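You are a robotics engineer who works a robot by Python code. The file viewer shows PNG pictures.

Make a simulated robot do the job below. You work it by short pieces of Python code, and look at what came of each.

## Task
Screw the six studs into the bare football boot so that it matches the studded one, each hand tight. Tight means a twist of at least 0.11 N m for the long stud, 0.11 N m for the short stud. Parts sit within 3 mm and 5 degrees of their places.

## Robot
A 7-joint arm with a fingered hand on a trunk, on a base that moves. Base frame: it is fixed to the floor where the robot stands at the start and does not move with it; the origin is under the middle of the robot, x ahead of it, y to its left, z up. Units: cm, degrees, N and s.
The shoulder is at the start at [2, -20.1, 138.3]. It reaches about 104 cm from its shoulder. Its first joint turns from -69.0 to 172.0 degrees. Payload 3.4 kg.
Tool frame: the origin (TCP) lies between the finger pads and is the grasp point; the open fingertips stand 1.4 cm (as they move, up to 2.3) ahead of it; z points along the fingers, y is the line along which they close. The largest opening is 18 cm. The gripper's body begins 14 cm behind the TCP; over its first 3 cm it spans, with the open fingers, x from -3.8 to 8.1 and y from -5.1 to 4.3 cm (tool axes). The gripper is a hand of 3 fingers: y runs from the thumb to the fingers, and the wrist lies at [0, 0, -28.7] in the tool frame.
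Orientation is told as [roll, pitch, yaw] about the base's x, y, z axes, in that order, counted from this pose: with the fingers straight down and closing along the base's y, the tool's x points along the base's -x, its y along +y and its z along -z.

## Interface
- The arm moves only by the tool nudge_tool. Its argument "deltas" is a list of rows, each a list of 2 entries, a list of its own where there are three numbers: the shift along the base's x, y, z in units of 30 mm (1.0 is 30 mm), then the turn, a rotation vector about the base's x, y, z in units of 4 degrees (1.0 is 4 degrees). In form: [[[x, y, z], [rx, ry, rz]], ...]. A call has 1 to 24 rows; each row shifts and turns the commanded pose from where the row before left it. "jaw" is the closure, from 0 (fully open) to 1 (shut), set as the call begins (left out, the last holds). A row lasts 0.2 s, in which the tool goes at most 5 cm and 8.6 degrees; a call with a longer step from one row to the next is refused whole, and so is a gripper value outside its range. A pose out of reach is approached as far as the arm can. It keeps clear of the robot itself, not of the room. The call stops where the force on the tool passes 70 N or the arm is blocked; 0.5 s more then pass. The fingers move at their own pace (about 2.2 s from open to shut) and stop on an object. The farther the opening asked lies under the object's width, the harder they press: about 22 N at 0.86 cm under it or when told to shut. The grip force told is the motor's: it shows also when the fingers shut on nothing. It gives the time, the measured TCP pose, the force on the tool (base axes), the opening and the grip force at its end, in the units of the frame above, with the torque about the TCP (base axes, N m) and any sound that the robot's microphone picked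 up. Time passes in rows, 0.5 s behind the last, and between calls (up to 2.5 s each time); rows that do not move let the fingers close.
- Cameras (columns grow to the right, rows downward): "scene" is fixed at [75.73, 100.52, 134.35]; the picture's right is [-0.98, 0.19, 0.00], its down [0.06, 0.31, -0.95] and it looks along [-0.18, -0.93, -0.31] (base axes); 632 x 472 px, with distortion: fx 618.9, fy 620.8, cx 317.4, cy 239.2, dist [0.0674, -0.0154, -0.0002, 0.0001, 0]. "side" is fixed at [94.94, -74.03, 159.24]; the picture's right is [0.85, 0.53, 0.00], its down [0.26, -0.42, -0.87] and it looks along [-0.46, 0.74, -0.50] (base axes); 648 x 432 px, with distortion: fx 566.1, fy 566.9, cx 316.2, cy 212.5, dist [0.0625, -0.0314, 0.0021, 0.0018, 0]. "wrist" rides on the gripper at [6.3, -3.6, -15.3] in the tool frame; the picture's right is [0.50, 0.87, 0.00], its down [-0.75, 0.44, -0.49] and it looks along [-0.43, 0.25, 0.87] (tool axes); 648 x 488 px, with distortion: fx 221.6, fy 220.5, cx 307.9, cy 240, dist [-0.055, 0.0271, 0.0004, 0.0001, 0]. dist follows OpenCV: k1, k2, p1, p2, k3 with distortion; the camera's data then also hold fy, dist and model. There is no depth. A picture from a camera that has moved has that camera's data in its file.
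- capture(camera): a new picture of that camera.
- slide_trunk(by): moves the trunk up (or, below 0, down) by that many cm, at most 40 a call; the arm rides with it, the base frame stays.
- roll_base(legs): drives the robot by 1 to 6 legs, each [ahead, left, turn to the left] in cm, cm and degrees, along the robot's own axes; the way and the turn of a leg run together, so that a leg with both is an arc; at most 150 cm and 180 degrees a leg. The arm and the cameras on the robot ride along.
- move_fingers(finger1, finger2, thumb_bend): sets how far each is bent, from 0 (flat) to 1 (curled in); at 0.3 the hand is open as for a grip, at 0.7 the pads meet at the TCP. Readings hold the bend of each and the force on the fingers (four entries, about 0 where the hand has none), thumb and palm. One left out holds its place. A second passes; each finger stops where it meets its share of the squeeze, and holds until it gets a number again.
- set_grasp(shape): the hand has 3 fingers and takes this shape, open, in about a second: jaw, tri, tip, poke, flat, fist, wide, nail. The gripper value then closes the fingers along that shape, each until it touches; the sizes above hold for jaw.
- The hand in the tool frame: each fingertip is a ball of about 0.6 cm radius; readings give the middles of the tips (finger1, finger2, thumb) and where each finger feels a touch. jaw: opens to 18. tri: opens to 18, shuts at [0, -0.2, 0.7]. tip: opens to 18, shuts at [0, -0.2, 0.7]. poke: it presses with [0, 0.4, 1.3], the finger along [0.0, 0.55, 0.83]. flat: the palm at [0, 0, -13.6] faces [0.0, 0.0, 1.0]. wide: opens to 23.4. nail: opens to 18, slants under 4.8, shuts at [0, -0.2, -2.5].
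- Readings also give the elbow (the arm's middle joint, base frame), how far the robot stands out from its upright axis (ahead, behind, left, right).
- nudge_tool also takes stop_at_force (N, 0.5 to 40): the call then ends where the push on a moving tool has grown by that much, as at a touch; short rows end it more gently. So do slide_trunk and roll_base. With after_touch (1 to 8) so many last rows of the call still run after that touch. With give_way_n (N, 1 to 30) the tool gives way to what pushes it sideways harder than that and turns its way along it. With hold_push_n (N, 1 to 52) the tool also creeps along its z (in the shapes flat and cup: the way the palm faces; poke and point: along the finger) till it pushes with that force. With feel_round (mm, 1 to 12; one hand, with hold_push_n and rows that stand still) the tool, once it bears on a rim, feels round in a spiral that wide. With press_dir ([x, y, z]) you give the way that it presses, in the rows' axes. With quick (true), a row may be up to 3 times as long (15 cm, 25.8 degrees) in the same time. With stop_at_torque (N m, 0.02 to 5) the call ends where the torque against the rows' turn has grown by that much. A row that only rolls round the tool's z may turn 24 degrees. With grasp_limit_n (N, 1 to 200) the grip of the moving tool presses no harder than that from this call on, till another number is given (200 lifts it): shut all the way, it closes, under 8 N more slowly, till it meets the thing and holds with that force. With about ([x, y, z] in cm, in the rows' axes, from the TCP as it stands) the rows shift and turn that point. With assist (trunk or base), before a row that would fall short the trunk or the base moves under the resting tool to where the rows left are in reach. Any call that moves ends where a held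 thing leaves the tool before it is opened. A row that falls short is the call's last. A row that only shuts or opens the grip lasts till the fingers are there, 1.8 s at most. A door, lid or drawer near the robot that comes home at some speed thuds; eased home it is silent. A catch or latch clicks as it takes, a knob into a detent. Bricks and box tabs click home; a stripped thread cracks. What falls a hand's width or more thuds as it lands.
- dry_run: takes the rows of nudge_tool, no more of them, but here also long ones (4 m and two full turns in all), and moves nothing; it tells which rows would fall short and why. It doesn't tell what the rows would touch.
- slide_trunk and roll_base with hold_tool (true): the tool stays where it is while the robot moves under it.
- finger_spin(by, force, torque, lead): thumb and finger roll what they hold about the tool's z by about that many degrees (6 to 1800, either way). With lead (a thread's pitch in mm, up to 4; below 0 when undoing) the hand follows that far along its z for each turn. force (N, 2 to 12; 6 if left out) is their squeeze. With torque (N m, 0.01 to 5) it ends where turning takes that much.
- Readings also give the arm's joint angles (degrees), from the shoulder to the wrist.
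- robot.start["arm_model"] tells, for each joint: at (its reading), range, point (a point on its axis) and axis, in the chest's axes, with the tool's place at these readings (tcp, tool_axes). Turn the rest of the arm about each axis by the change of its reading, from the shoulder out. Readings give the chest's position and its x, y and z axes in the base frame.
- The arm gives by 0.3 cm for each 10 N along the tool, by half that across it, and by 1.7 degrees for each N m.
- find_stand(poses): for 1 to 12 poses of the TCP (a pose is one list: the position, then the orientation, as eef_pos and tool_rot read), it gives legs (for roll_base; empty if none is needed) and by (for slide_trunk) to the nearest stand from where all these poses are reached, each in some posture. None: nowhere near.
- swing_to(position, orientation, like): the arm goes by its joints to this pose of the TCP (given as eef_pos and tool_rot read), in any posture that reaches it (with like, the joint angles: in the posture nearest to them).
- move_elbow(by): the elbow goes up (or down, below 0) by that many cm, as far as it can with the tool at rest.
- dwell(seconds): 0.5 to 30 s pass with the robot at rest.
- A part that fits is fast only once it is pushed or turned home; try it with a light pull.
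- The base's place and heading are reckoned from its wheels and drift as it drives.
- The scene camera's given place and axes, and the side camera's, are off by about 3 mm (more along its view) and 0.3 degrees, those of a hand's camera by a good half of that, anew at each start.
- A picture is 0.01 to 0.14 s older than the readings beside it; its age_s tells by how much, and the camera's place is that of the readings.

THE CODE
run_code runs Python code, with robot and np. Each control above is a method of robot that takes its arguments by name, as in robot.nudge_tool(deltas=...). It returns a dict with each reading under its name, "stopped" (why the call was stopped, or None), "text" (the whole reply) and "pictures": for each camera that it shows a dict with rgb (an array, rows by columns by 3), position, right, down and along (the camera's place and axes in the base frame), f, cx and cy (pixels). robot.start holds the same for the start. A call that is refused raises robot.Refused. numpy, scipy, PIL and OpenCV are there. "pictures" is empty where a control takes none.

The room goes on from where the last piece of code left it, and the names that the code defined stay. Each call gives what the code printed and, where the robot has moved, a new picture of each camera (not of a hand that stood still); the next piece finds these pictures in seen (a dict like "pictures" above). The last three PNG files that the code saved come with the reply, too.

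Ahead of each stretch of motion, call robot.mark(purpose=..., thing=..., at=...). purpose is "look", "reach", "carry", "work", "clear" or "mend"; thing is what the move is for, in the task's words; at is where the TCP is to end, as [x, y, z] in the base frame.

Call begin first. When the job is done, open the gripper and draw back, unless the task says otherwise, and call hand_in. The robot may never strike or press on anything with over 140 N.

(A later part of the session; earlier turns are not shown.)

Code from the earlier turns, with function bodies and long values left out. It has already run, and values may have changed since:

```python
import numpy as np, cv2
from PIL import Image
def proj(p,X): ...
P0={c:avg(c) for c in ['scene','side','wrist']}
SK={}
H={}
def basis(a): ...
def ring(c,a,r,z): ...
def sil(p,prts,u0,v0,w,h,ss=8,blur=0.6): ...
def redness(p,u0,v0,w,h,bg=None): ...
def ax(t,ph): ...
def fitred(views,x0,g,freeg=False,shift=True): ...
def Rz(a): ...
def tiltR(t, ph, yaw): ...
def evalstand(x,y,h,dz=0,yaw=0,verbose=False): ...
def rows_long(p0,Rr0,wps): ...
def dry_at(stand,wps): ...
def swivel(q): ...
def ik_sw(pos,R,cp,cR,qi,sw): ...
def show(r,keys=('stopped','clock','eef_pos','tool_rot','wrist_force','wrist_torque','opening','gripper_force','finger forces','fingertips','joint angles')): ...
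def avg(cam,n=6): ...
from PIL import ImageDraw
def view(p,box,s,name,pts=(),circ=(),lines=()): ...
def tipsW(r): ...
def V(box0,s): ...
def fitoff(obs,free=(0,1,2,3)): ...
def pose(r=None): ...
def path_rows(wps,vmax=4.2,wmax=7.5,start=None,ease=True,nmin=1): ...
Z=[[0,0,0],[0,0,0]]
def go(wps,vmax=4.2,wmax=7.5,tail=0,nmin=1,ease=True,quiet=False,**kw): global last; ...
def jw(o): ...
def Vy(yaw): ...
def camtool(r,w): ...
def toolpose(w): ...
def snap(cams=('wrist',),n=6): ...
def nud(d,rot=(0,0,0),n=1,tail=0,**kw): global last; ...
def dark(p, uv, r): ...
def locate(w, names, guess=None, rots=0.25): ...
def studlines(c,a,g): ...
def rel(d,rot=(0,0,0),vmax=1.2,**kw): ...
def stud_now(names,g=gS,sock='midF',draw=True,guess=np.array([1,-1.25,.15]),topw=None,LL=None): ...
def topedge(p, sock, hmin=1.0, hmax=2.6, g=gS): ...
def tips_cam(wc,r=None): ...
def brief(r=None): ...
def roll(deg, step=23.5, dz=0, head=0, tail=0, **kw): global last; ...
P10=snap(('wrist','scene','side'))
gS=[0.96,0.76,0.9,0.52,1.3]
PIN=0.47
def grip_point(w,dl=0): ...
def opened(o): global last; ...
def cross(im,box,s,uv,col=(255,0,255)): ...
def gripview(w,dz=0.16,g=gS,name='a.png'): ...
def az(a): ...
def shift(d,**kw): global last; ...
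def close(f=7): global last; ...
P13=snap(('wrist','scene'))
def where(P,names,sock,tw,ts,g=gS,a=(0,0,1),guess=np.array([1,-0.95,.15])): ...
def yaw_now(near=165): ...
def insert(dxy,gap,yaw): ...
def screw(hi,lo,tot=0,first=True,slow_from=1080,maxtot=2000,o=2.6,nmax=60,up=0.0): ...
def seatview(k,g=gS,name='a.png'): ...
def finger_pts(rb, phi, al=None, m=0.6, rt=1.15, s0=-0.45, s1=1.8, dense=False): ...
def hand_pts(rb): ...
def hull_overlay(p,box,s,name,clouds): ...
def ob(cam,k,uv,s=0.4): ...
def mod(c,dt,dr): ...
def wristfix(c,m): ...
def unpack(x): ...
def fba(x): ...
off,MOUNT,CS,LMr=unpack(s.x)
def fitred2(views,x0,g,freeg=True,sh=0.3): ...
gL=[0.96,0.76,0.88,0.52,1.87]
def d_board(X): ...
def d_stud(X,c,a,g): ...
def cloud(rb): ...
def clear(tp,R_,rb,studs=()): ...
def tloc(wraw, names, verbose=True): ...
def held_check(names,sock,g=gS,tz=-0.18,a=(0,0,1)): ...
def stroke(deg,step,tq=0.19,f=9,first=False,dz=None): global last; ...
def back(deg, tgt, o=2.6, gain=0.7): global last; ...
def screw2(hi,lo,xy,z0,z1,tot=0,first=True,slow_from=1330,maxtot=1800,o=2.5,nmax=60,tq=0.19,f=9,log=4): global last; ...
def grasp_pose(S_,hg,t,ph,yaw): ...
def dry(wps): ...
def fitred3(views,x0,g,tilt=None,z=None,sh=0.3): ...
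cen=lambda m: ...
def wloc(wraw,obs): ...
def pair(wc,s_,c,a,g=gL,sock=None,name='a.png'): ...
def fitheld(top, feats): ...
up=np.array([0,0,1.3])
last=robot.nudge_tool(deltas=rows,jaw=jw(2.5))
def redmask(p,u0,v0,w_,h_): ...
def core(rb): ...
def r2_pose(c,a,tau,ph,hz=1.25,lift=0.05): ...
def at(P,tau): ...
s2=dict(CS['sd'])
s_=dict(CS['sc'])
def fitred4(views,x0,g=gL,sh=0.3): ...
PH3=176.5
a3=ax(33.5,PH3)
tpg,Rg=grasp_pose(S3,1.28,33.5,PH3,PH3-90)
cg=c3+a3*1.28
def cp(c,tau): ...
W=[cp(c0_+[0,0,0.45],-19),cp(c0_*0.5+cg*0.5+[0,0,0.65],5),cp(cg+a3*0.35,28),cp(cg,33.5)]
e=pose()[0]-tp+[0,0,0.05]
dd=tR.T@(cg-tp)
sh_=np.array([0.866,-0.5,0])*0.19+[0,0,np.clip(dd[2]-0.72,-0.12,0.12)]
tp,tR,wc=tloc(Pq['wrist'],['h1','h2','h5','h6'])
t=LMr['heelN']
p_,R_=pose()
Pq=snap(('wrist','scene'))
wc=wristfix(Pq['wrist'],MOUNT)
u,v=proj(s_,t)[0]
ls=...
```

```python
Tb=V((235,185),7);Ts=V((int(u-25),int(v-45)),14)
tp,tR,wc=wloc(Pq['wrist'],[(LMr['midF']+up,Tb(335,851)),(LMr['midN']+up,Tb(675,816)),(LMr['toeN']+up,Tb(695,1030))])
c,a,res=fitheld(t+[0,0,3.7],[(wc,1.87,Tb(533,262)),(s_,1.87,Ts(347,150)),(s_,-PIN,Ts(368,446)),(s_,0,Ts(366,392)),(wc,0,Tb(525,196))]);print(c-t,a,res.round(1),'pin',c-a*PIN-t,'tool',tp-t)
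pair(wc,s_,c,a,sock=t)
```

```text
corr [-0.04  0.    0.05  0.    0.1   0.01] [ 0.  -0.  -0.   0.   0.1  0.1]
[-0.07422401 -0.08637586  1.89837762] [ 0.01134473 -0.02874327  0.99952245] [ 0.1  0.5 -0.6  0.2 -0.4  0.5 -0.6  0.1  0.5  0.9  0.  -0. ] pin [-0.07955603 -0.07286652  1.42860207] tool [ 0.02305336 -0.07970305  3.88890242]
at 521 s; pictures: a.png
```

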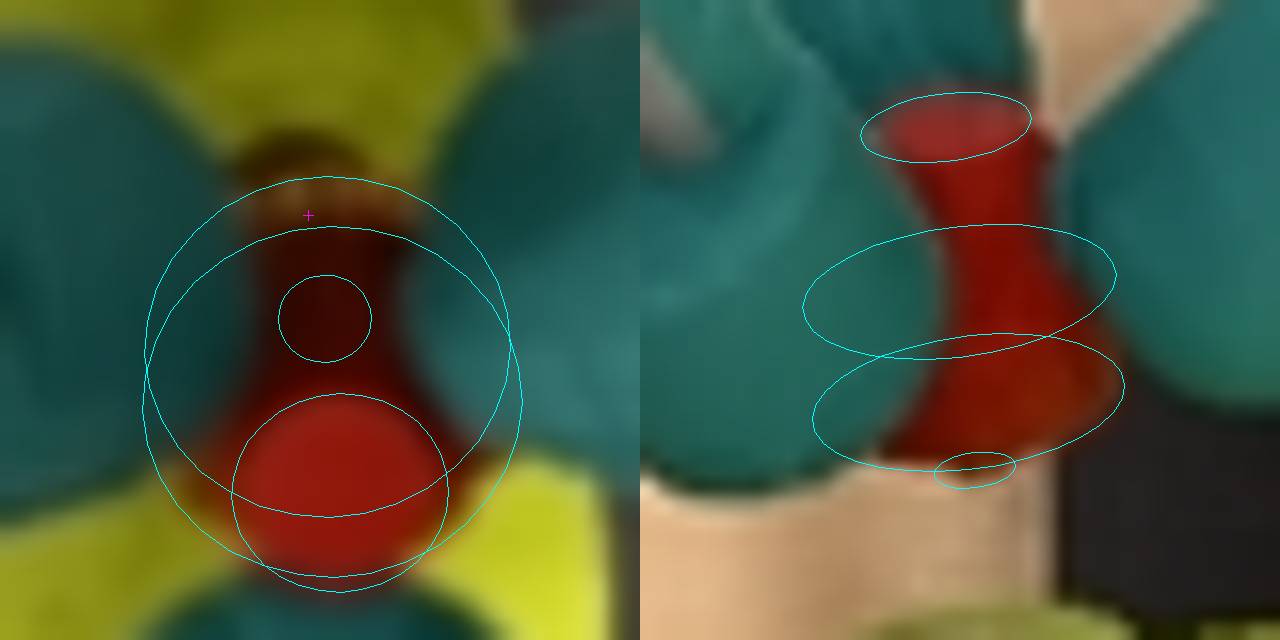

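```python
dep=insert([0.07,0.1],1.43,138)
if 0.08<dep<0.38:
    robot.mark(purpose="work",thing="long stud",at=[t[0],t[1],105.1])
    XY=(np.array(last['eef_pos'][:2])+t[:2]+[0.08,0.03])/2;zc=min(last['eef_pos'][2]-0.05,105.45);print(XY,zc)
    tot=screw2(154,80,XY,zc,zc-0.33,nmax=5,log=1,tq=0.1,f=7,o=2.0,slow_from=1500)
seatview('heelN',gL)
```

```text
t523.6 p[78.83, 42.24, 105.68] r[0.0, 0.4, 138.1] F[0.8, -1.1, 3.2] T[-0.01, 0.01, -0.01] o1.16 ff[6.3, 6.1, 5.3] j2 141.3 j7 -12.3 stopped in row 5: the force on the tool changed by as much as was asked; the commanded pose now lies on the row's line, as far along as the tool got 
pin depth -0.09
at 524 s; pictures: scene, wrist, side, a.png
```

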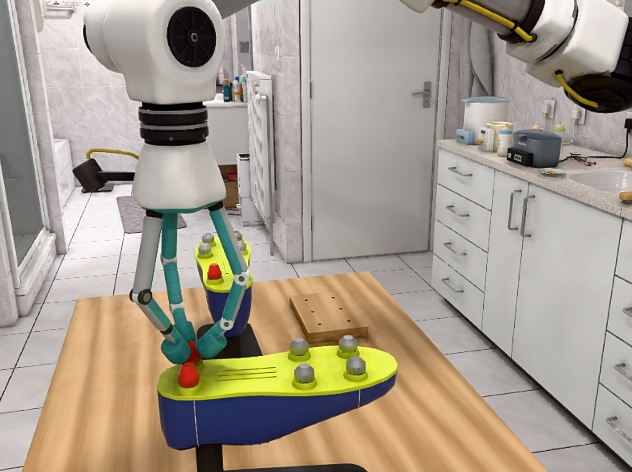

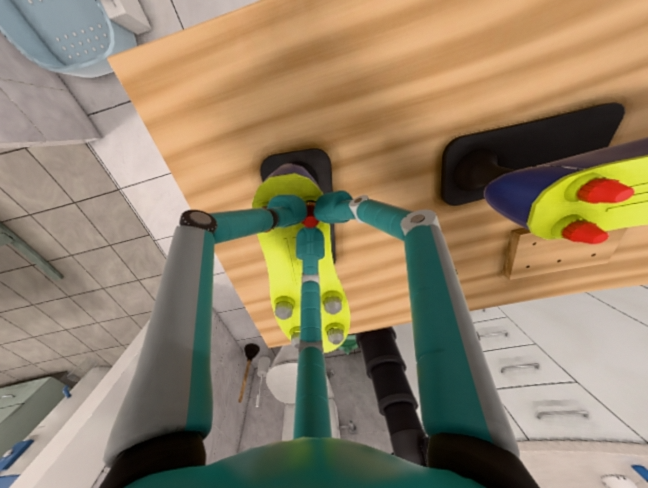

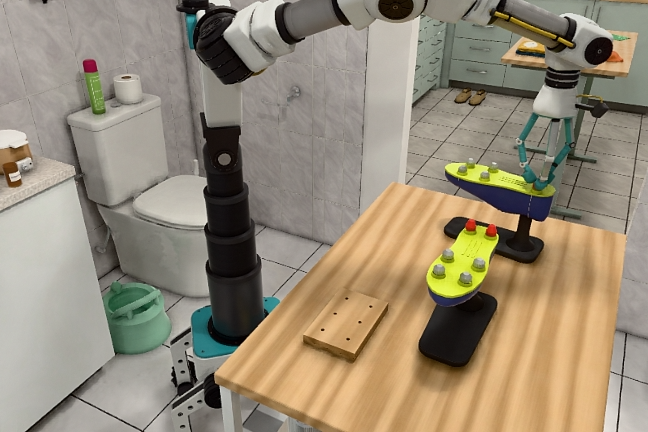

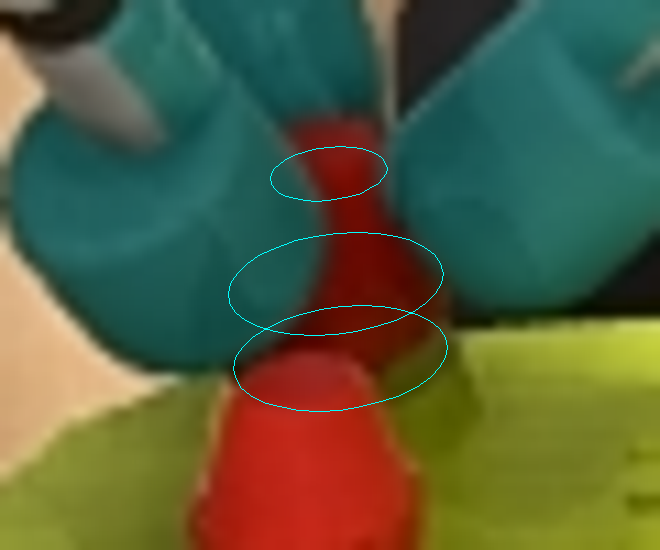

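```python
Pprev=Pq;Pq=snap(('wrist','scene'));wc=wristfix(Pq['wrist'],MOUNT);s_['rgb']=Pq['scene']['rgb']
ls=sum([studlines(LMr[k],[0,0,1],gS)[1:3] for k in('toeF','toeN','midF','midN')],[])
view(wc,(265,185,365,355),7,'b.png',lines=ls)
pair(wc,s_,t+[0,0,0.3],np.array([0,0,1.]),sock=t)
def redtop(p,u,v0,v1):
    a=p['rgb'][v0:v1,u-1:u+2].astype(float).mean(1);e=a[:,0]-a[:,1];i=np.argmax(e>0.5*(e[:3].mean()+np.percentile(e,70)));h=0.5*(e[:3].mean()+np.percentile(e,70));return v0+i-1+(h-e[i-1])/(e[i]-e[i-1])
print(redtop(Pprev['scene'],191,318,338),redtop(Pq['scene'],191,332,352),[(h,proj(s_,ring(t,np.array([0,0,1.]),0.52,1.87+h))[:,1].min().round(2)) for h in(0,0.3,0.47,1.9)])
```

```text
325.17482269503546 339.96535433070864 [(0, np.float64(342.9)), (0.3, np.float64(340.21)), (0.47, np.float64(338.69)), (1.9, np.float64(325.76))]
at 524 s; pictures: b.png, a.png
```

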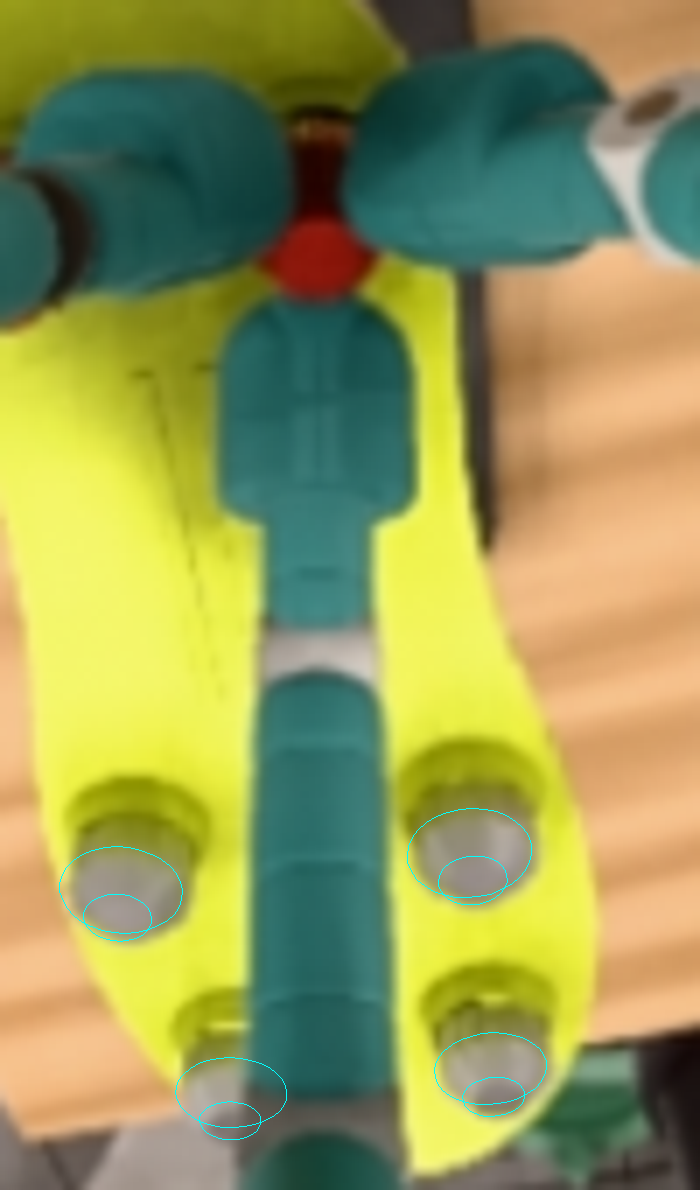

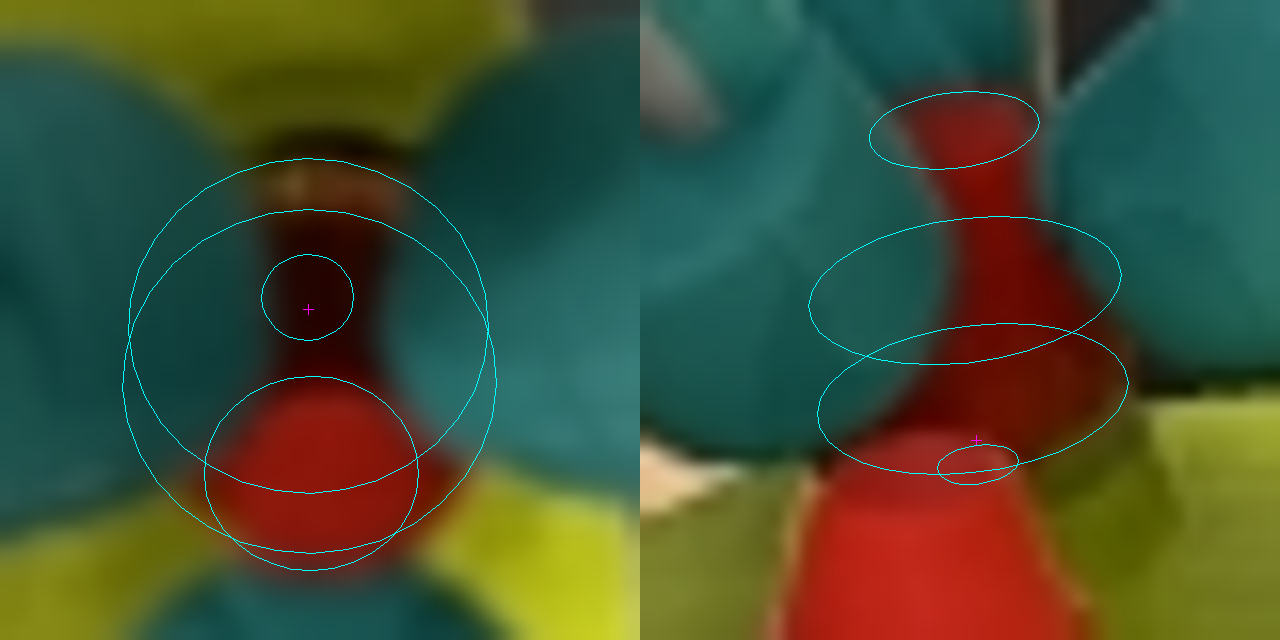

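```python
robot.mark(purpose="work",thing="long stud",at=[t[0],t[1],105.1])
XY=t[:2]+[0.1,0.06];zc=105.42
roll(58,step=12,dz=-0.05,stop_at_torque=0.1);tot=58
if not last['stopped']:
    tot=screw2(154,80,XY,zc,zc-0.33,tot=tot,first=False,nmax=4,log=1,tq=0.1,f=7,o=2.0,slow_from=1500)
Pq=snap(('scene',));print(redtop(Pq['scene'],191,333,352));seatview('heelN',gL)
```

```text
t525.2 p[78.89, 42.15, 105.68] r[0.2, 0.0, 79.7] F[-0.7, 0.1, 3.0] T[-0.03, 0.01, 0.03] o1.13 ff[6.6, 5.4, 5.5] j2 141.8 j7 44.8  
133 t529.6 p[78.89, 42.15, 105.37] r[0.4, -0.1, 79.9] F[0.2, -1.3, 0.4] T[-0.04, 0.02, 0.01] o1.17 ff[6.6, 5.9, 6.3] j2 142.2 j7 44.2  
207 t534.0 p[78.92, 42.12, 105.36] r[0.1, -0.1, 80.0] F[-0.5, -2.0, 0.7] T[-0.04, 0.05, 0.02] o1.36 ff[4.9, 4.4, 3.4] j2 142.0 j7 44.7  
281 t538.4 p[78.74, 42.19, 105.48] r[0.3, 0.1, 80.0] F[0.8, -2.0, 0.2] T[0.0, 0.02, 0.02] o1.18 ff[6.9, 5.5, 5.8] j2 142.2 j7 44.5  
355 t542.9 p[78.86, 42.29, 105.29] r[0.3, -0.3, 79.9] F[0.1, -0.1, 0.1] T[-0.02, 0.01, 0.02] o1.46 ff[3.8, 4.0, 3.5] j2 141.9 j7 44.6  
total 355
332.9427956989247
at 543 s; pictures: scene, wrist, side, a.png
```

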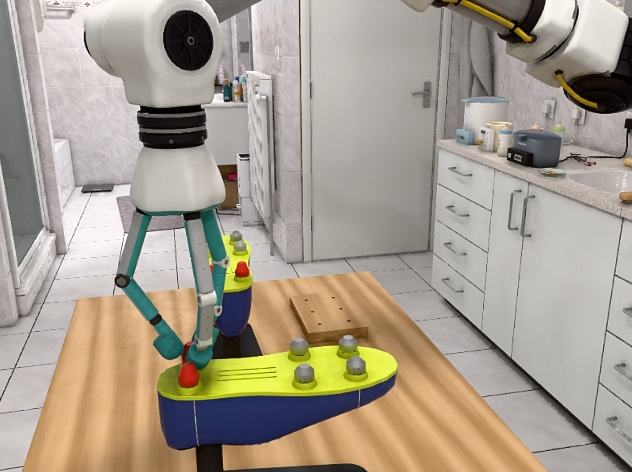

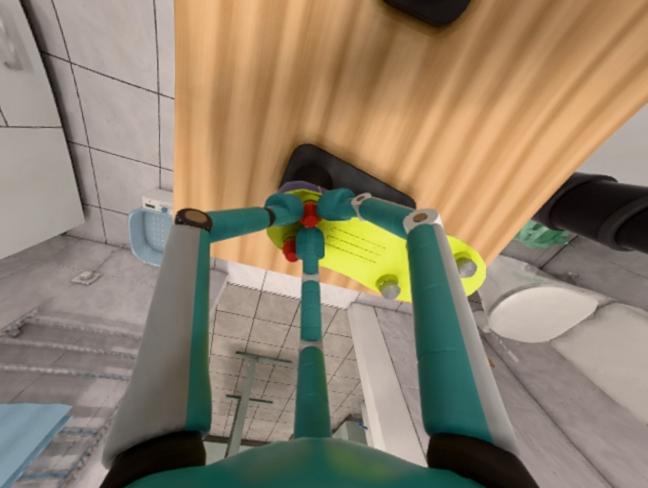

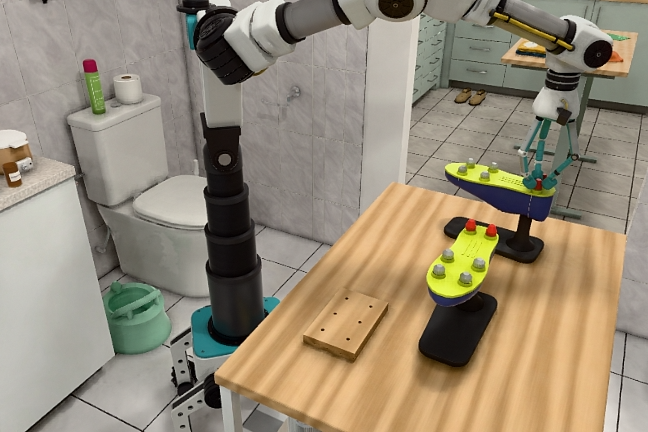

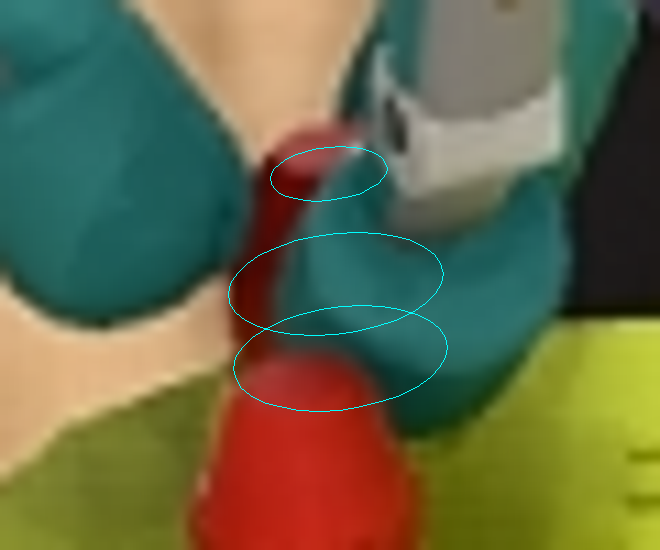

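```python
tot=screw2(154,80,XY,zc+0.03,zc-0.3,tot=tot,first=False,nmax=14,log=3,tq=0.1,f=8,o=2.0,slow_from=1500);brief()
seatview('heelN',gL)
```

```text
429 t546.9 p[78.74, 42.18, 105.49] r[0.4, 0.1, 80.0] F[1.9, 2.7, 0.4] T[-0.01, -0.04, 0.0] o1.35 ff[6.0, 7.1, 7.5] j2 142.1 j7 44.3  
650 t559.6 p[78.9, 42.22, 105.37] r[0.4, -0.3, 80.2] F[-0.1, -1.8, -0.1] T[-0.05, 0.04, 0.01] o1.35 ff[5.9, 5.1, 4.3] j2 141.8 j7 44.2  
871 t572.3 p[78.82, 42.12, 105.26] r[0.3, 0.0, 79.9] F[1.2, 1.2, 0.3] T[0.02, -0.02, -0.02] o1.53 ff[5.6, 6.4, 6.1] j2 141.1 j7 45.5  
1093 t584.4 p[78.71, 42.32, 105.32] r[0.4, 0.1, 79.9] F[2.2, 1.6, 0.3] T[-0.04, -0.01, 0.01] o1.44 ff[5.7, 6.0, 6.9] j2 141.4 j7 45.4  
1316 t597.6 p[78.76, 42.21, 105.12] r[0.3, -0.1, 79.9] F[1.4, 3.2, 2.4] T[0.04, -0.01, 0.02] o1.45 ff[6.4, 6.7, 7.3] j2 140.9 j7 45.4  
total 1390
t601.8 p[78.75, 42.19, 105.13] r[0.5, 0.2, 80.0] F[-0.8, 3.1, 0.0] T[0.05, 0.0, 0.02] o1.57 ff[6.1, 7.6, 5.4] j2 140.9 j7 45.4
at 602 s; pictures: scene, wrist, side, a.png
```

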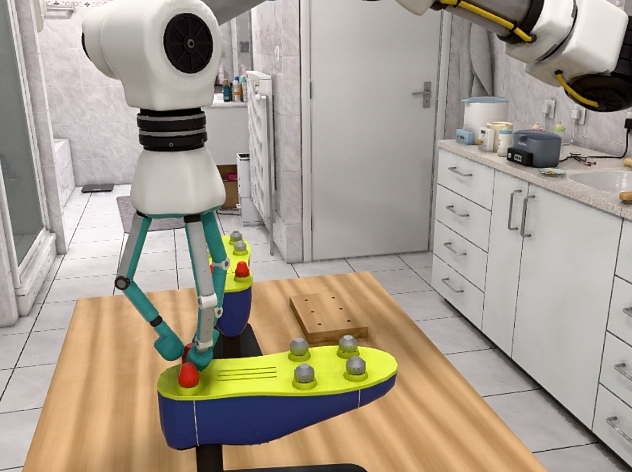

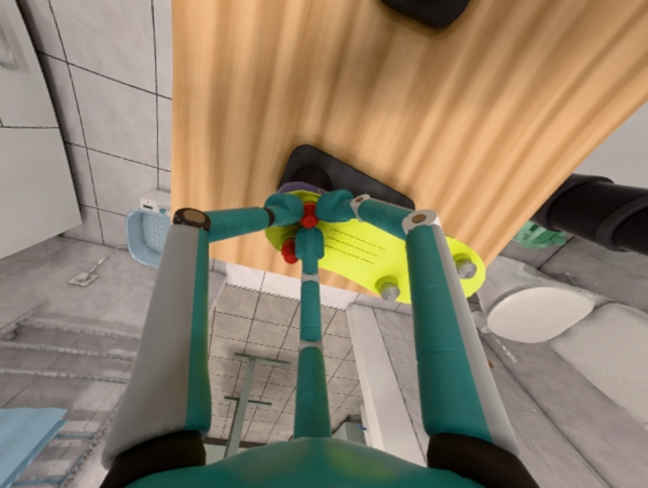

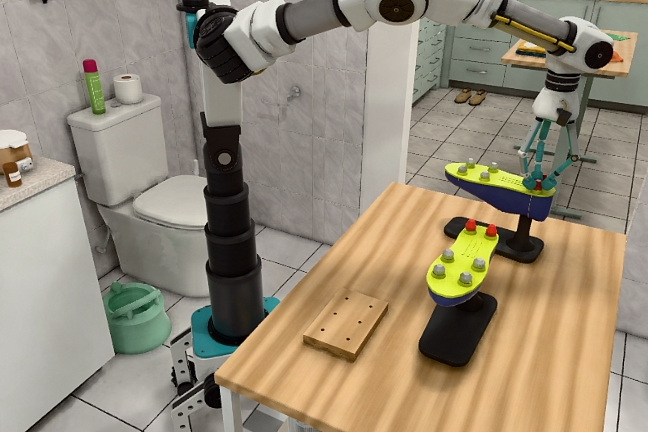

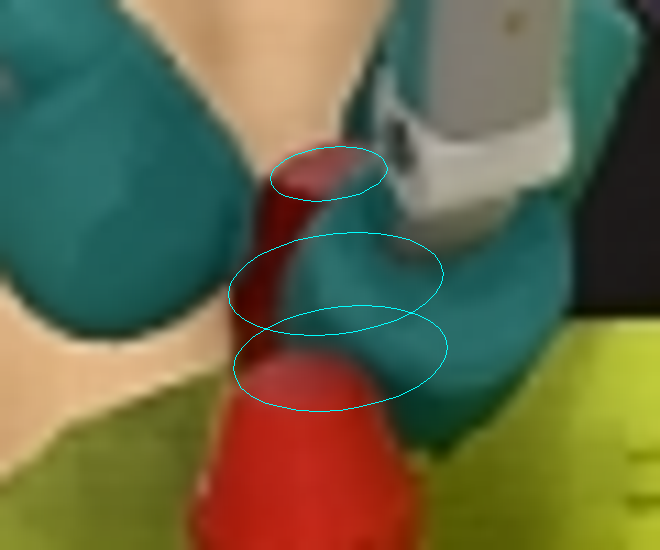

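```python
p_,_=pose();XY2=XY+[0.02,0.04];dxy=XY2-p_[:2];dz=104.32-p_[2]
rows=[Z,[[dxy[0]/3,dxy[1]/3,0],[0,0,8.4/4]],[[0,0,0],[0,0,20/4]]]+[[[0,0,dz/3/4],[0,0,8.4/4]]]*4
last=robot.nudge_tool(deltas=rows,jaw=jw(2.45));brief()
close(9);first=True
for i in range(6):
    if min(last['finger forces'][j] for j in(0,1,4))<3: break
    tot=screw2(142,90,XY2,104.3,104.3,tot=tot,first=first,log=1,slow_from=0,nmax=1,o=2.45);first=False
    if last['stopped'] or last['wrist_torque'][2]>=0.17: break
print(last['fingertips'],last.get('touch'));print([l for l in last['text'].split('\n') if 'sound' in l or 'crack' in l])
seatview('heelN',gL)
```

```text
t604.4 p[78.74, 42.18, 104.32] r[0.0, 0.0, 142.1] F[-0.3, 0.7, 1.1] T[0.04, -0.02, 0.01] o2.47 ff[0.1, 0.0, 0.0] j2 137.7 j7 -13.6  
t605.5 p[78.7, 42.21, 104.45] r[0.1, 0.0, 142.1] F[0.8, 0.4, 0.1] T[-0.01, 0.0, 0.01] o1.56 ff[4.7, 5.2, 6.1] j2 137.8 j7 -13.5  
[[1.25, 0.72, 0.76], [-1.15, 0.66, 0.73], [0.02, -1.41, 0.62]] [[0.78, 0.48, 0.7], [-0.86, 0.42, 0.67], [-0.01, -0.95, 0.74]]
1442 t607.3 p[78.69, 42.2, 104.42] r[0.4, 0.2, 90.2] F[0.7, -1.6, -0.6] T[-0.02, 0.01, 0.04] o1.57 ff[5.5, 6.0, 6.2] j2 140.6 j7 35.7  
total 1442
1494 t612.1 p[78.86, 42.18, 104.21] r[0.2, 0.1, 89.8] F[1.1, -1.1, 0.6] T[0.02, -0.01, 0.03] o1.85 ff[6.0, 5.4, 4.7] j2 139.9 j7 36.7  
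total 1494
1546 t616.7 p[78.93, 42.09, 104.32] r[0.4, 0.1, 90.1] F[-0.4, -1.0, 0.1] T[0.0, 0.02, 0.19] o1.64 ff[9.5, 10.7, 6.9] j2 140.4 j7 35.7  
total 1546
[[1.35, 0.33, 0.63], [-0.9, 0.96, 0.75], [-0.01, -1.35, 0.63]] [[0.86, 0.32, 0.73], [-0.66, 0.66, 0.71], [-0.03, -0.89, 0.64]]
[]
at 617 s; pictures: scene, wrist, side, a.png
```

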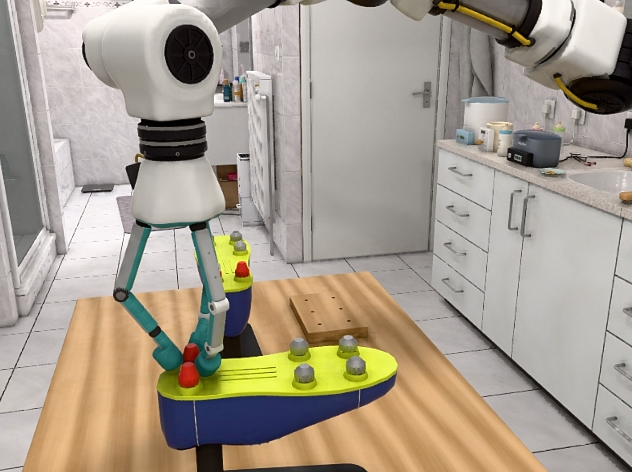

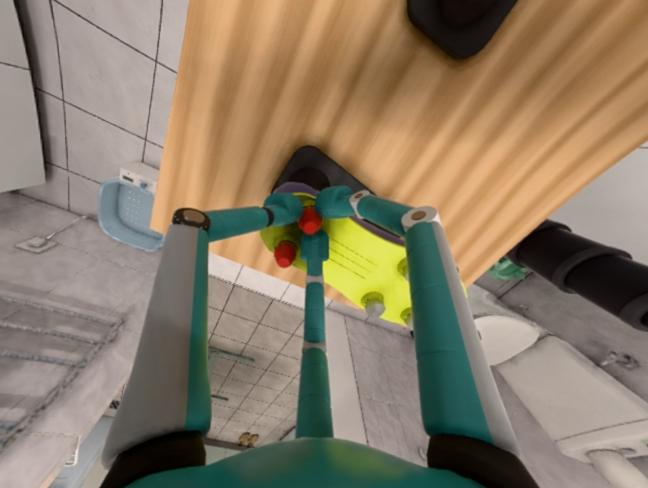

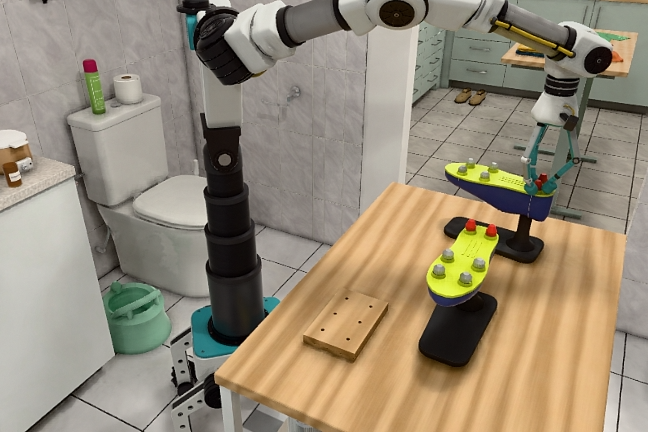

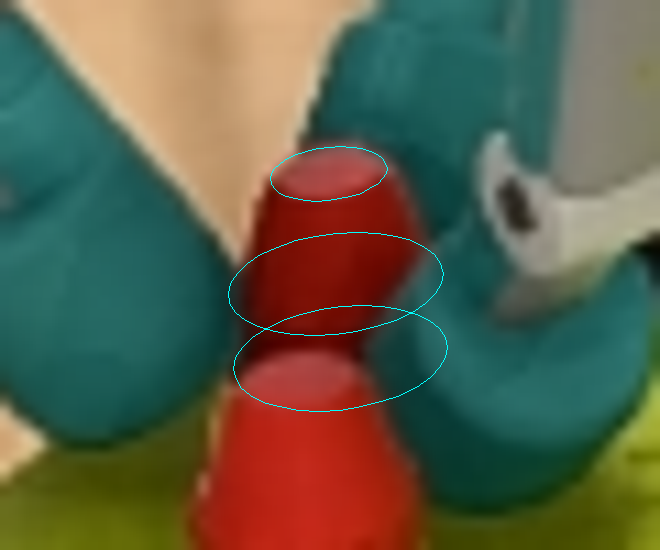

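```python
wn=avg('wrist');ims=[view(p,(250,175,375,300),5,None) for p in (P13['wrist'],P10['wrist'],wn)]
o=Image.new('RGB',(625*3,625))
for i,im in enumerate(ims):
    d=ImageDraw.Draw(im);d.line([302,0,302,625],fill=(255,0,255));d.line([0,100,625,100],fill=(255,0,255));o.paste(im,(625*i,0))
o.save('a.png')
```

```text
at 617 s; pictures: a.png
```

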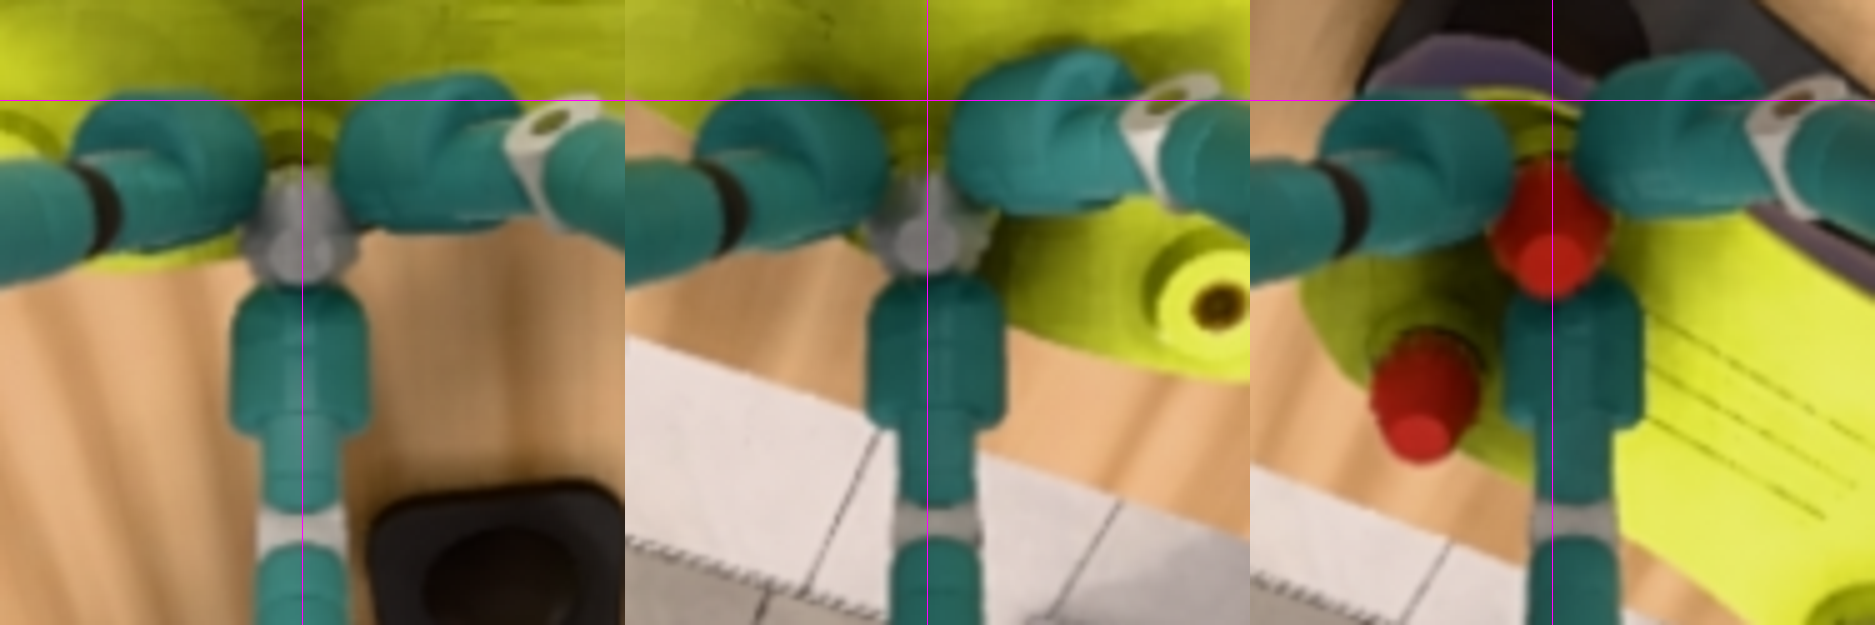

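```python
robot.mark(purpose="clear",thing="long stud",at=[56,24,122])
p_,R_=pose()
last=robot.nudge_tool(deltas=[Z]+[[[0,0,d/3],[0,0,0]] for d in(0.8,1.8,2.4)],jaw=jw(2.45));brief()
p_,R_=pose()
go([(p_+[-1.5,-1,5],Vy(88)),([66,33,120],Vy(70)),([55,22,122],Vy(55))],quiet=True,jaw=0.0);brief()
PF=snap(('scene','side','wrist'))
s_['rgb']=PF['scene']['rgb'];s2['rgb']=PF['side']['rgb']
ls=sum([studlines(LMr[k],[0,0,1],gL if 'heel' in k else gS)[2:3] for k in SK],[])
view(s_,(150,222,405,420),5,'a.png',lines=ls);view(s2,(420,150,570,310),7,'b.png')
for n,(b,c) in {'model boot':((190,228,258,338),'scene'),'board':((288,305,370,338),'scene'),'bare boot upper':((160,400,398,450),'scene'),'stands':((415,215,550,368),'side')}.items():
    A0=P0[c]['rgb'][b[1]:b[3],b[0]:b[2]].astype(np.float32).mean(2);A1=PF[c]['rgb'][b[1]:b[3],b[0]:b[2]].astype(np.float32).mean(2)
    print(n,'shift px',np.round(cv2.phaseCorrelate(A0,A1)[0],2))
```

```text
t618.8 p[78.8, 42.12, 109.36] r[0.3, 0.0, 89.9] F[-0.4, -0.6, 0.2] T[-0.01, 0.03, 0.02] o2.49 ff[0.0, 0.0, 0.0] j2 141.3 j7 35.5  
t621.9 p[55.03, 22.09, 121.84] r[-0.1, 0.1, 55.0] F[1.0, 0.3, -0.1] T[0.01, 0.02, -0.02] o17.86 ff[0.0, 0.0, 0.0] j2 127.0 j7 88.5  
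model boot shift px [-0.    0.02]
board shift px [-0.27  0.08]
bare boot upper shift px [0.09 0.01]
stands shift px [0.5 0. ]
at 622 s; pictures: scene, wrist, side, a.png, b.png
```

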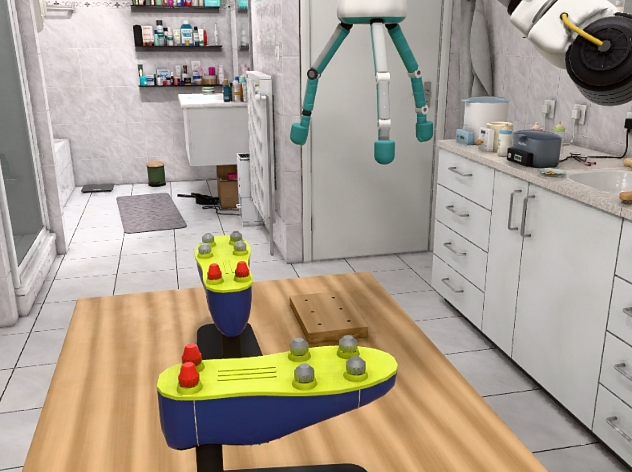

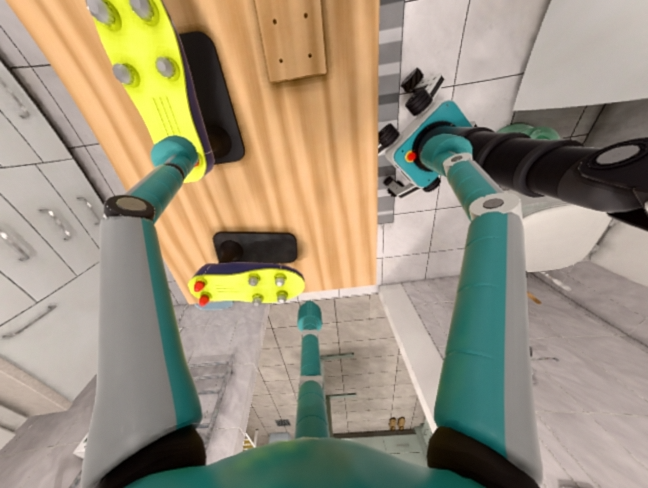

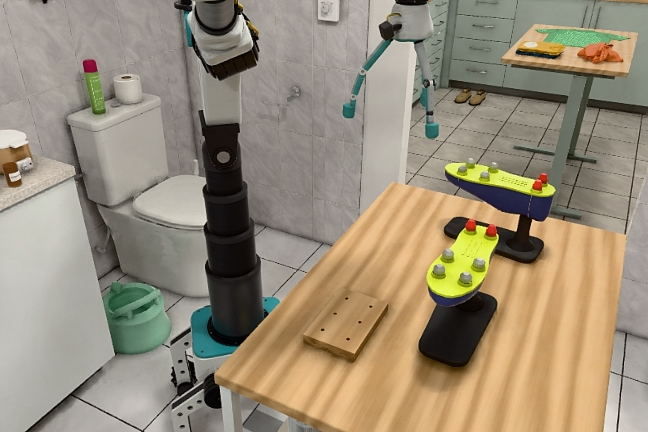

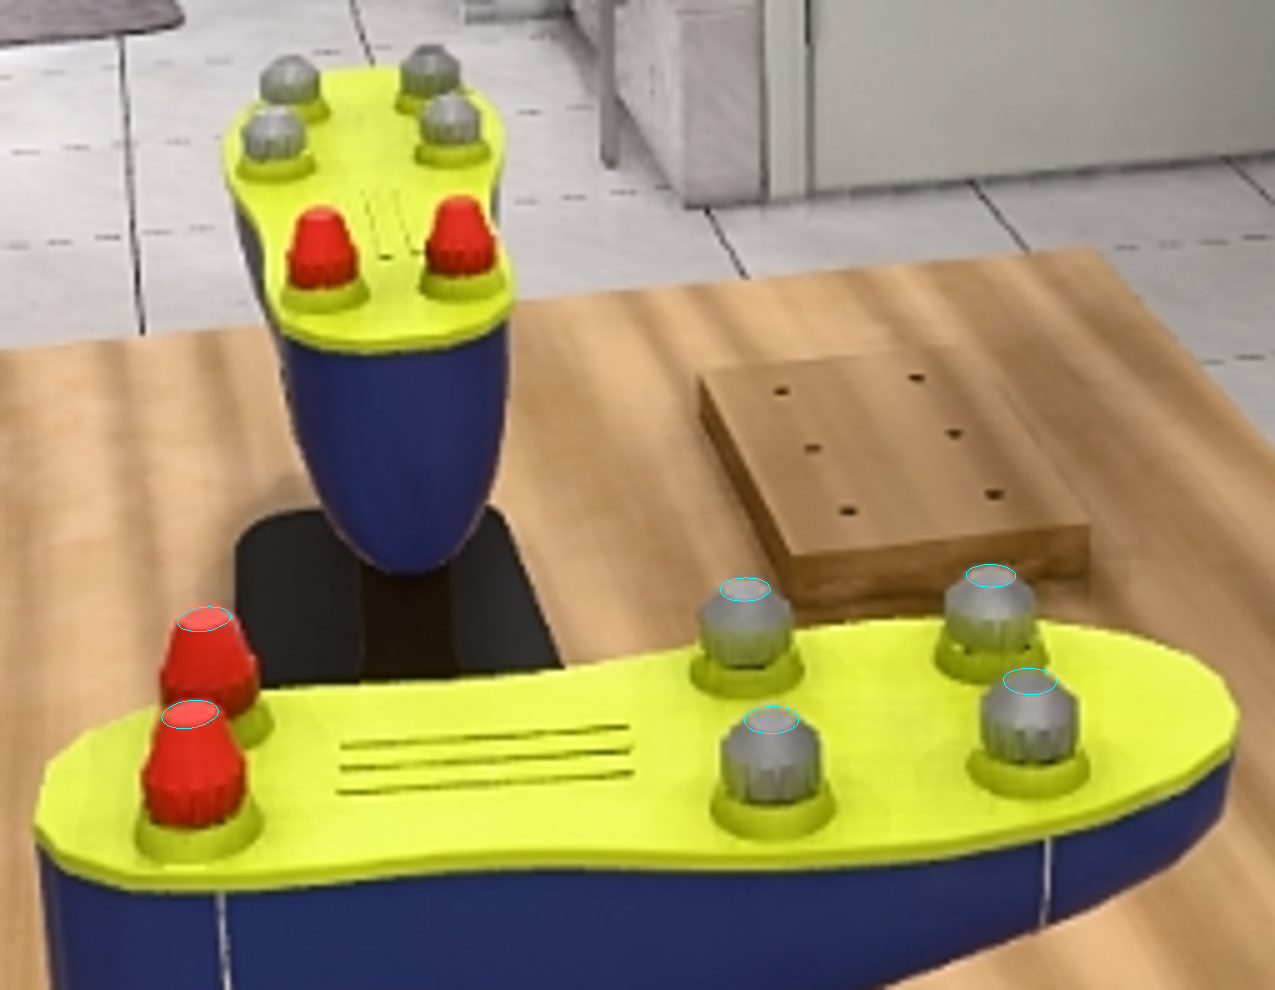

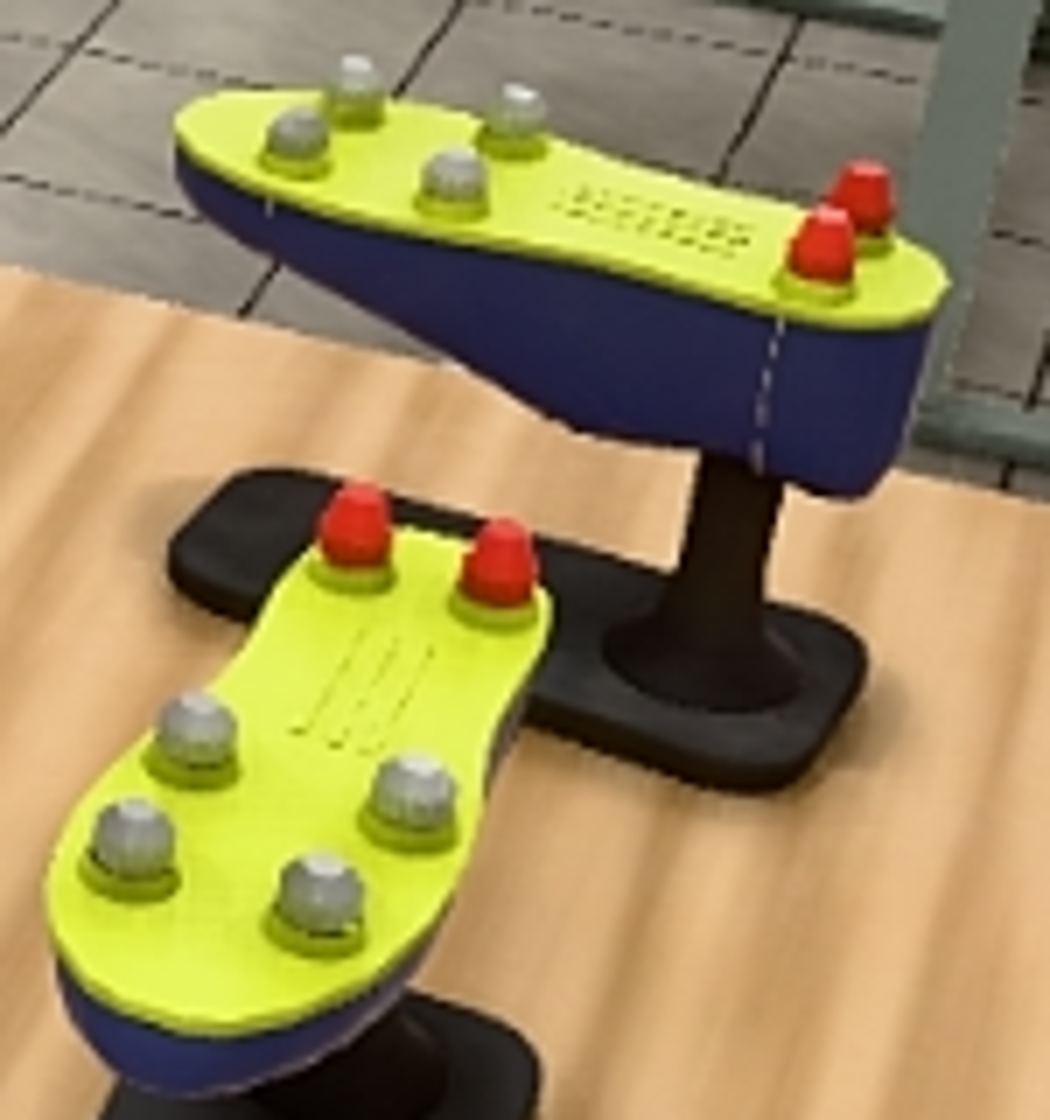

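Request:
hand_in()

```text
Handed in.
```

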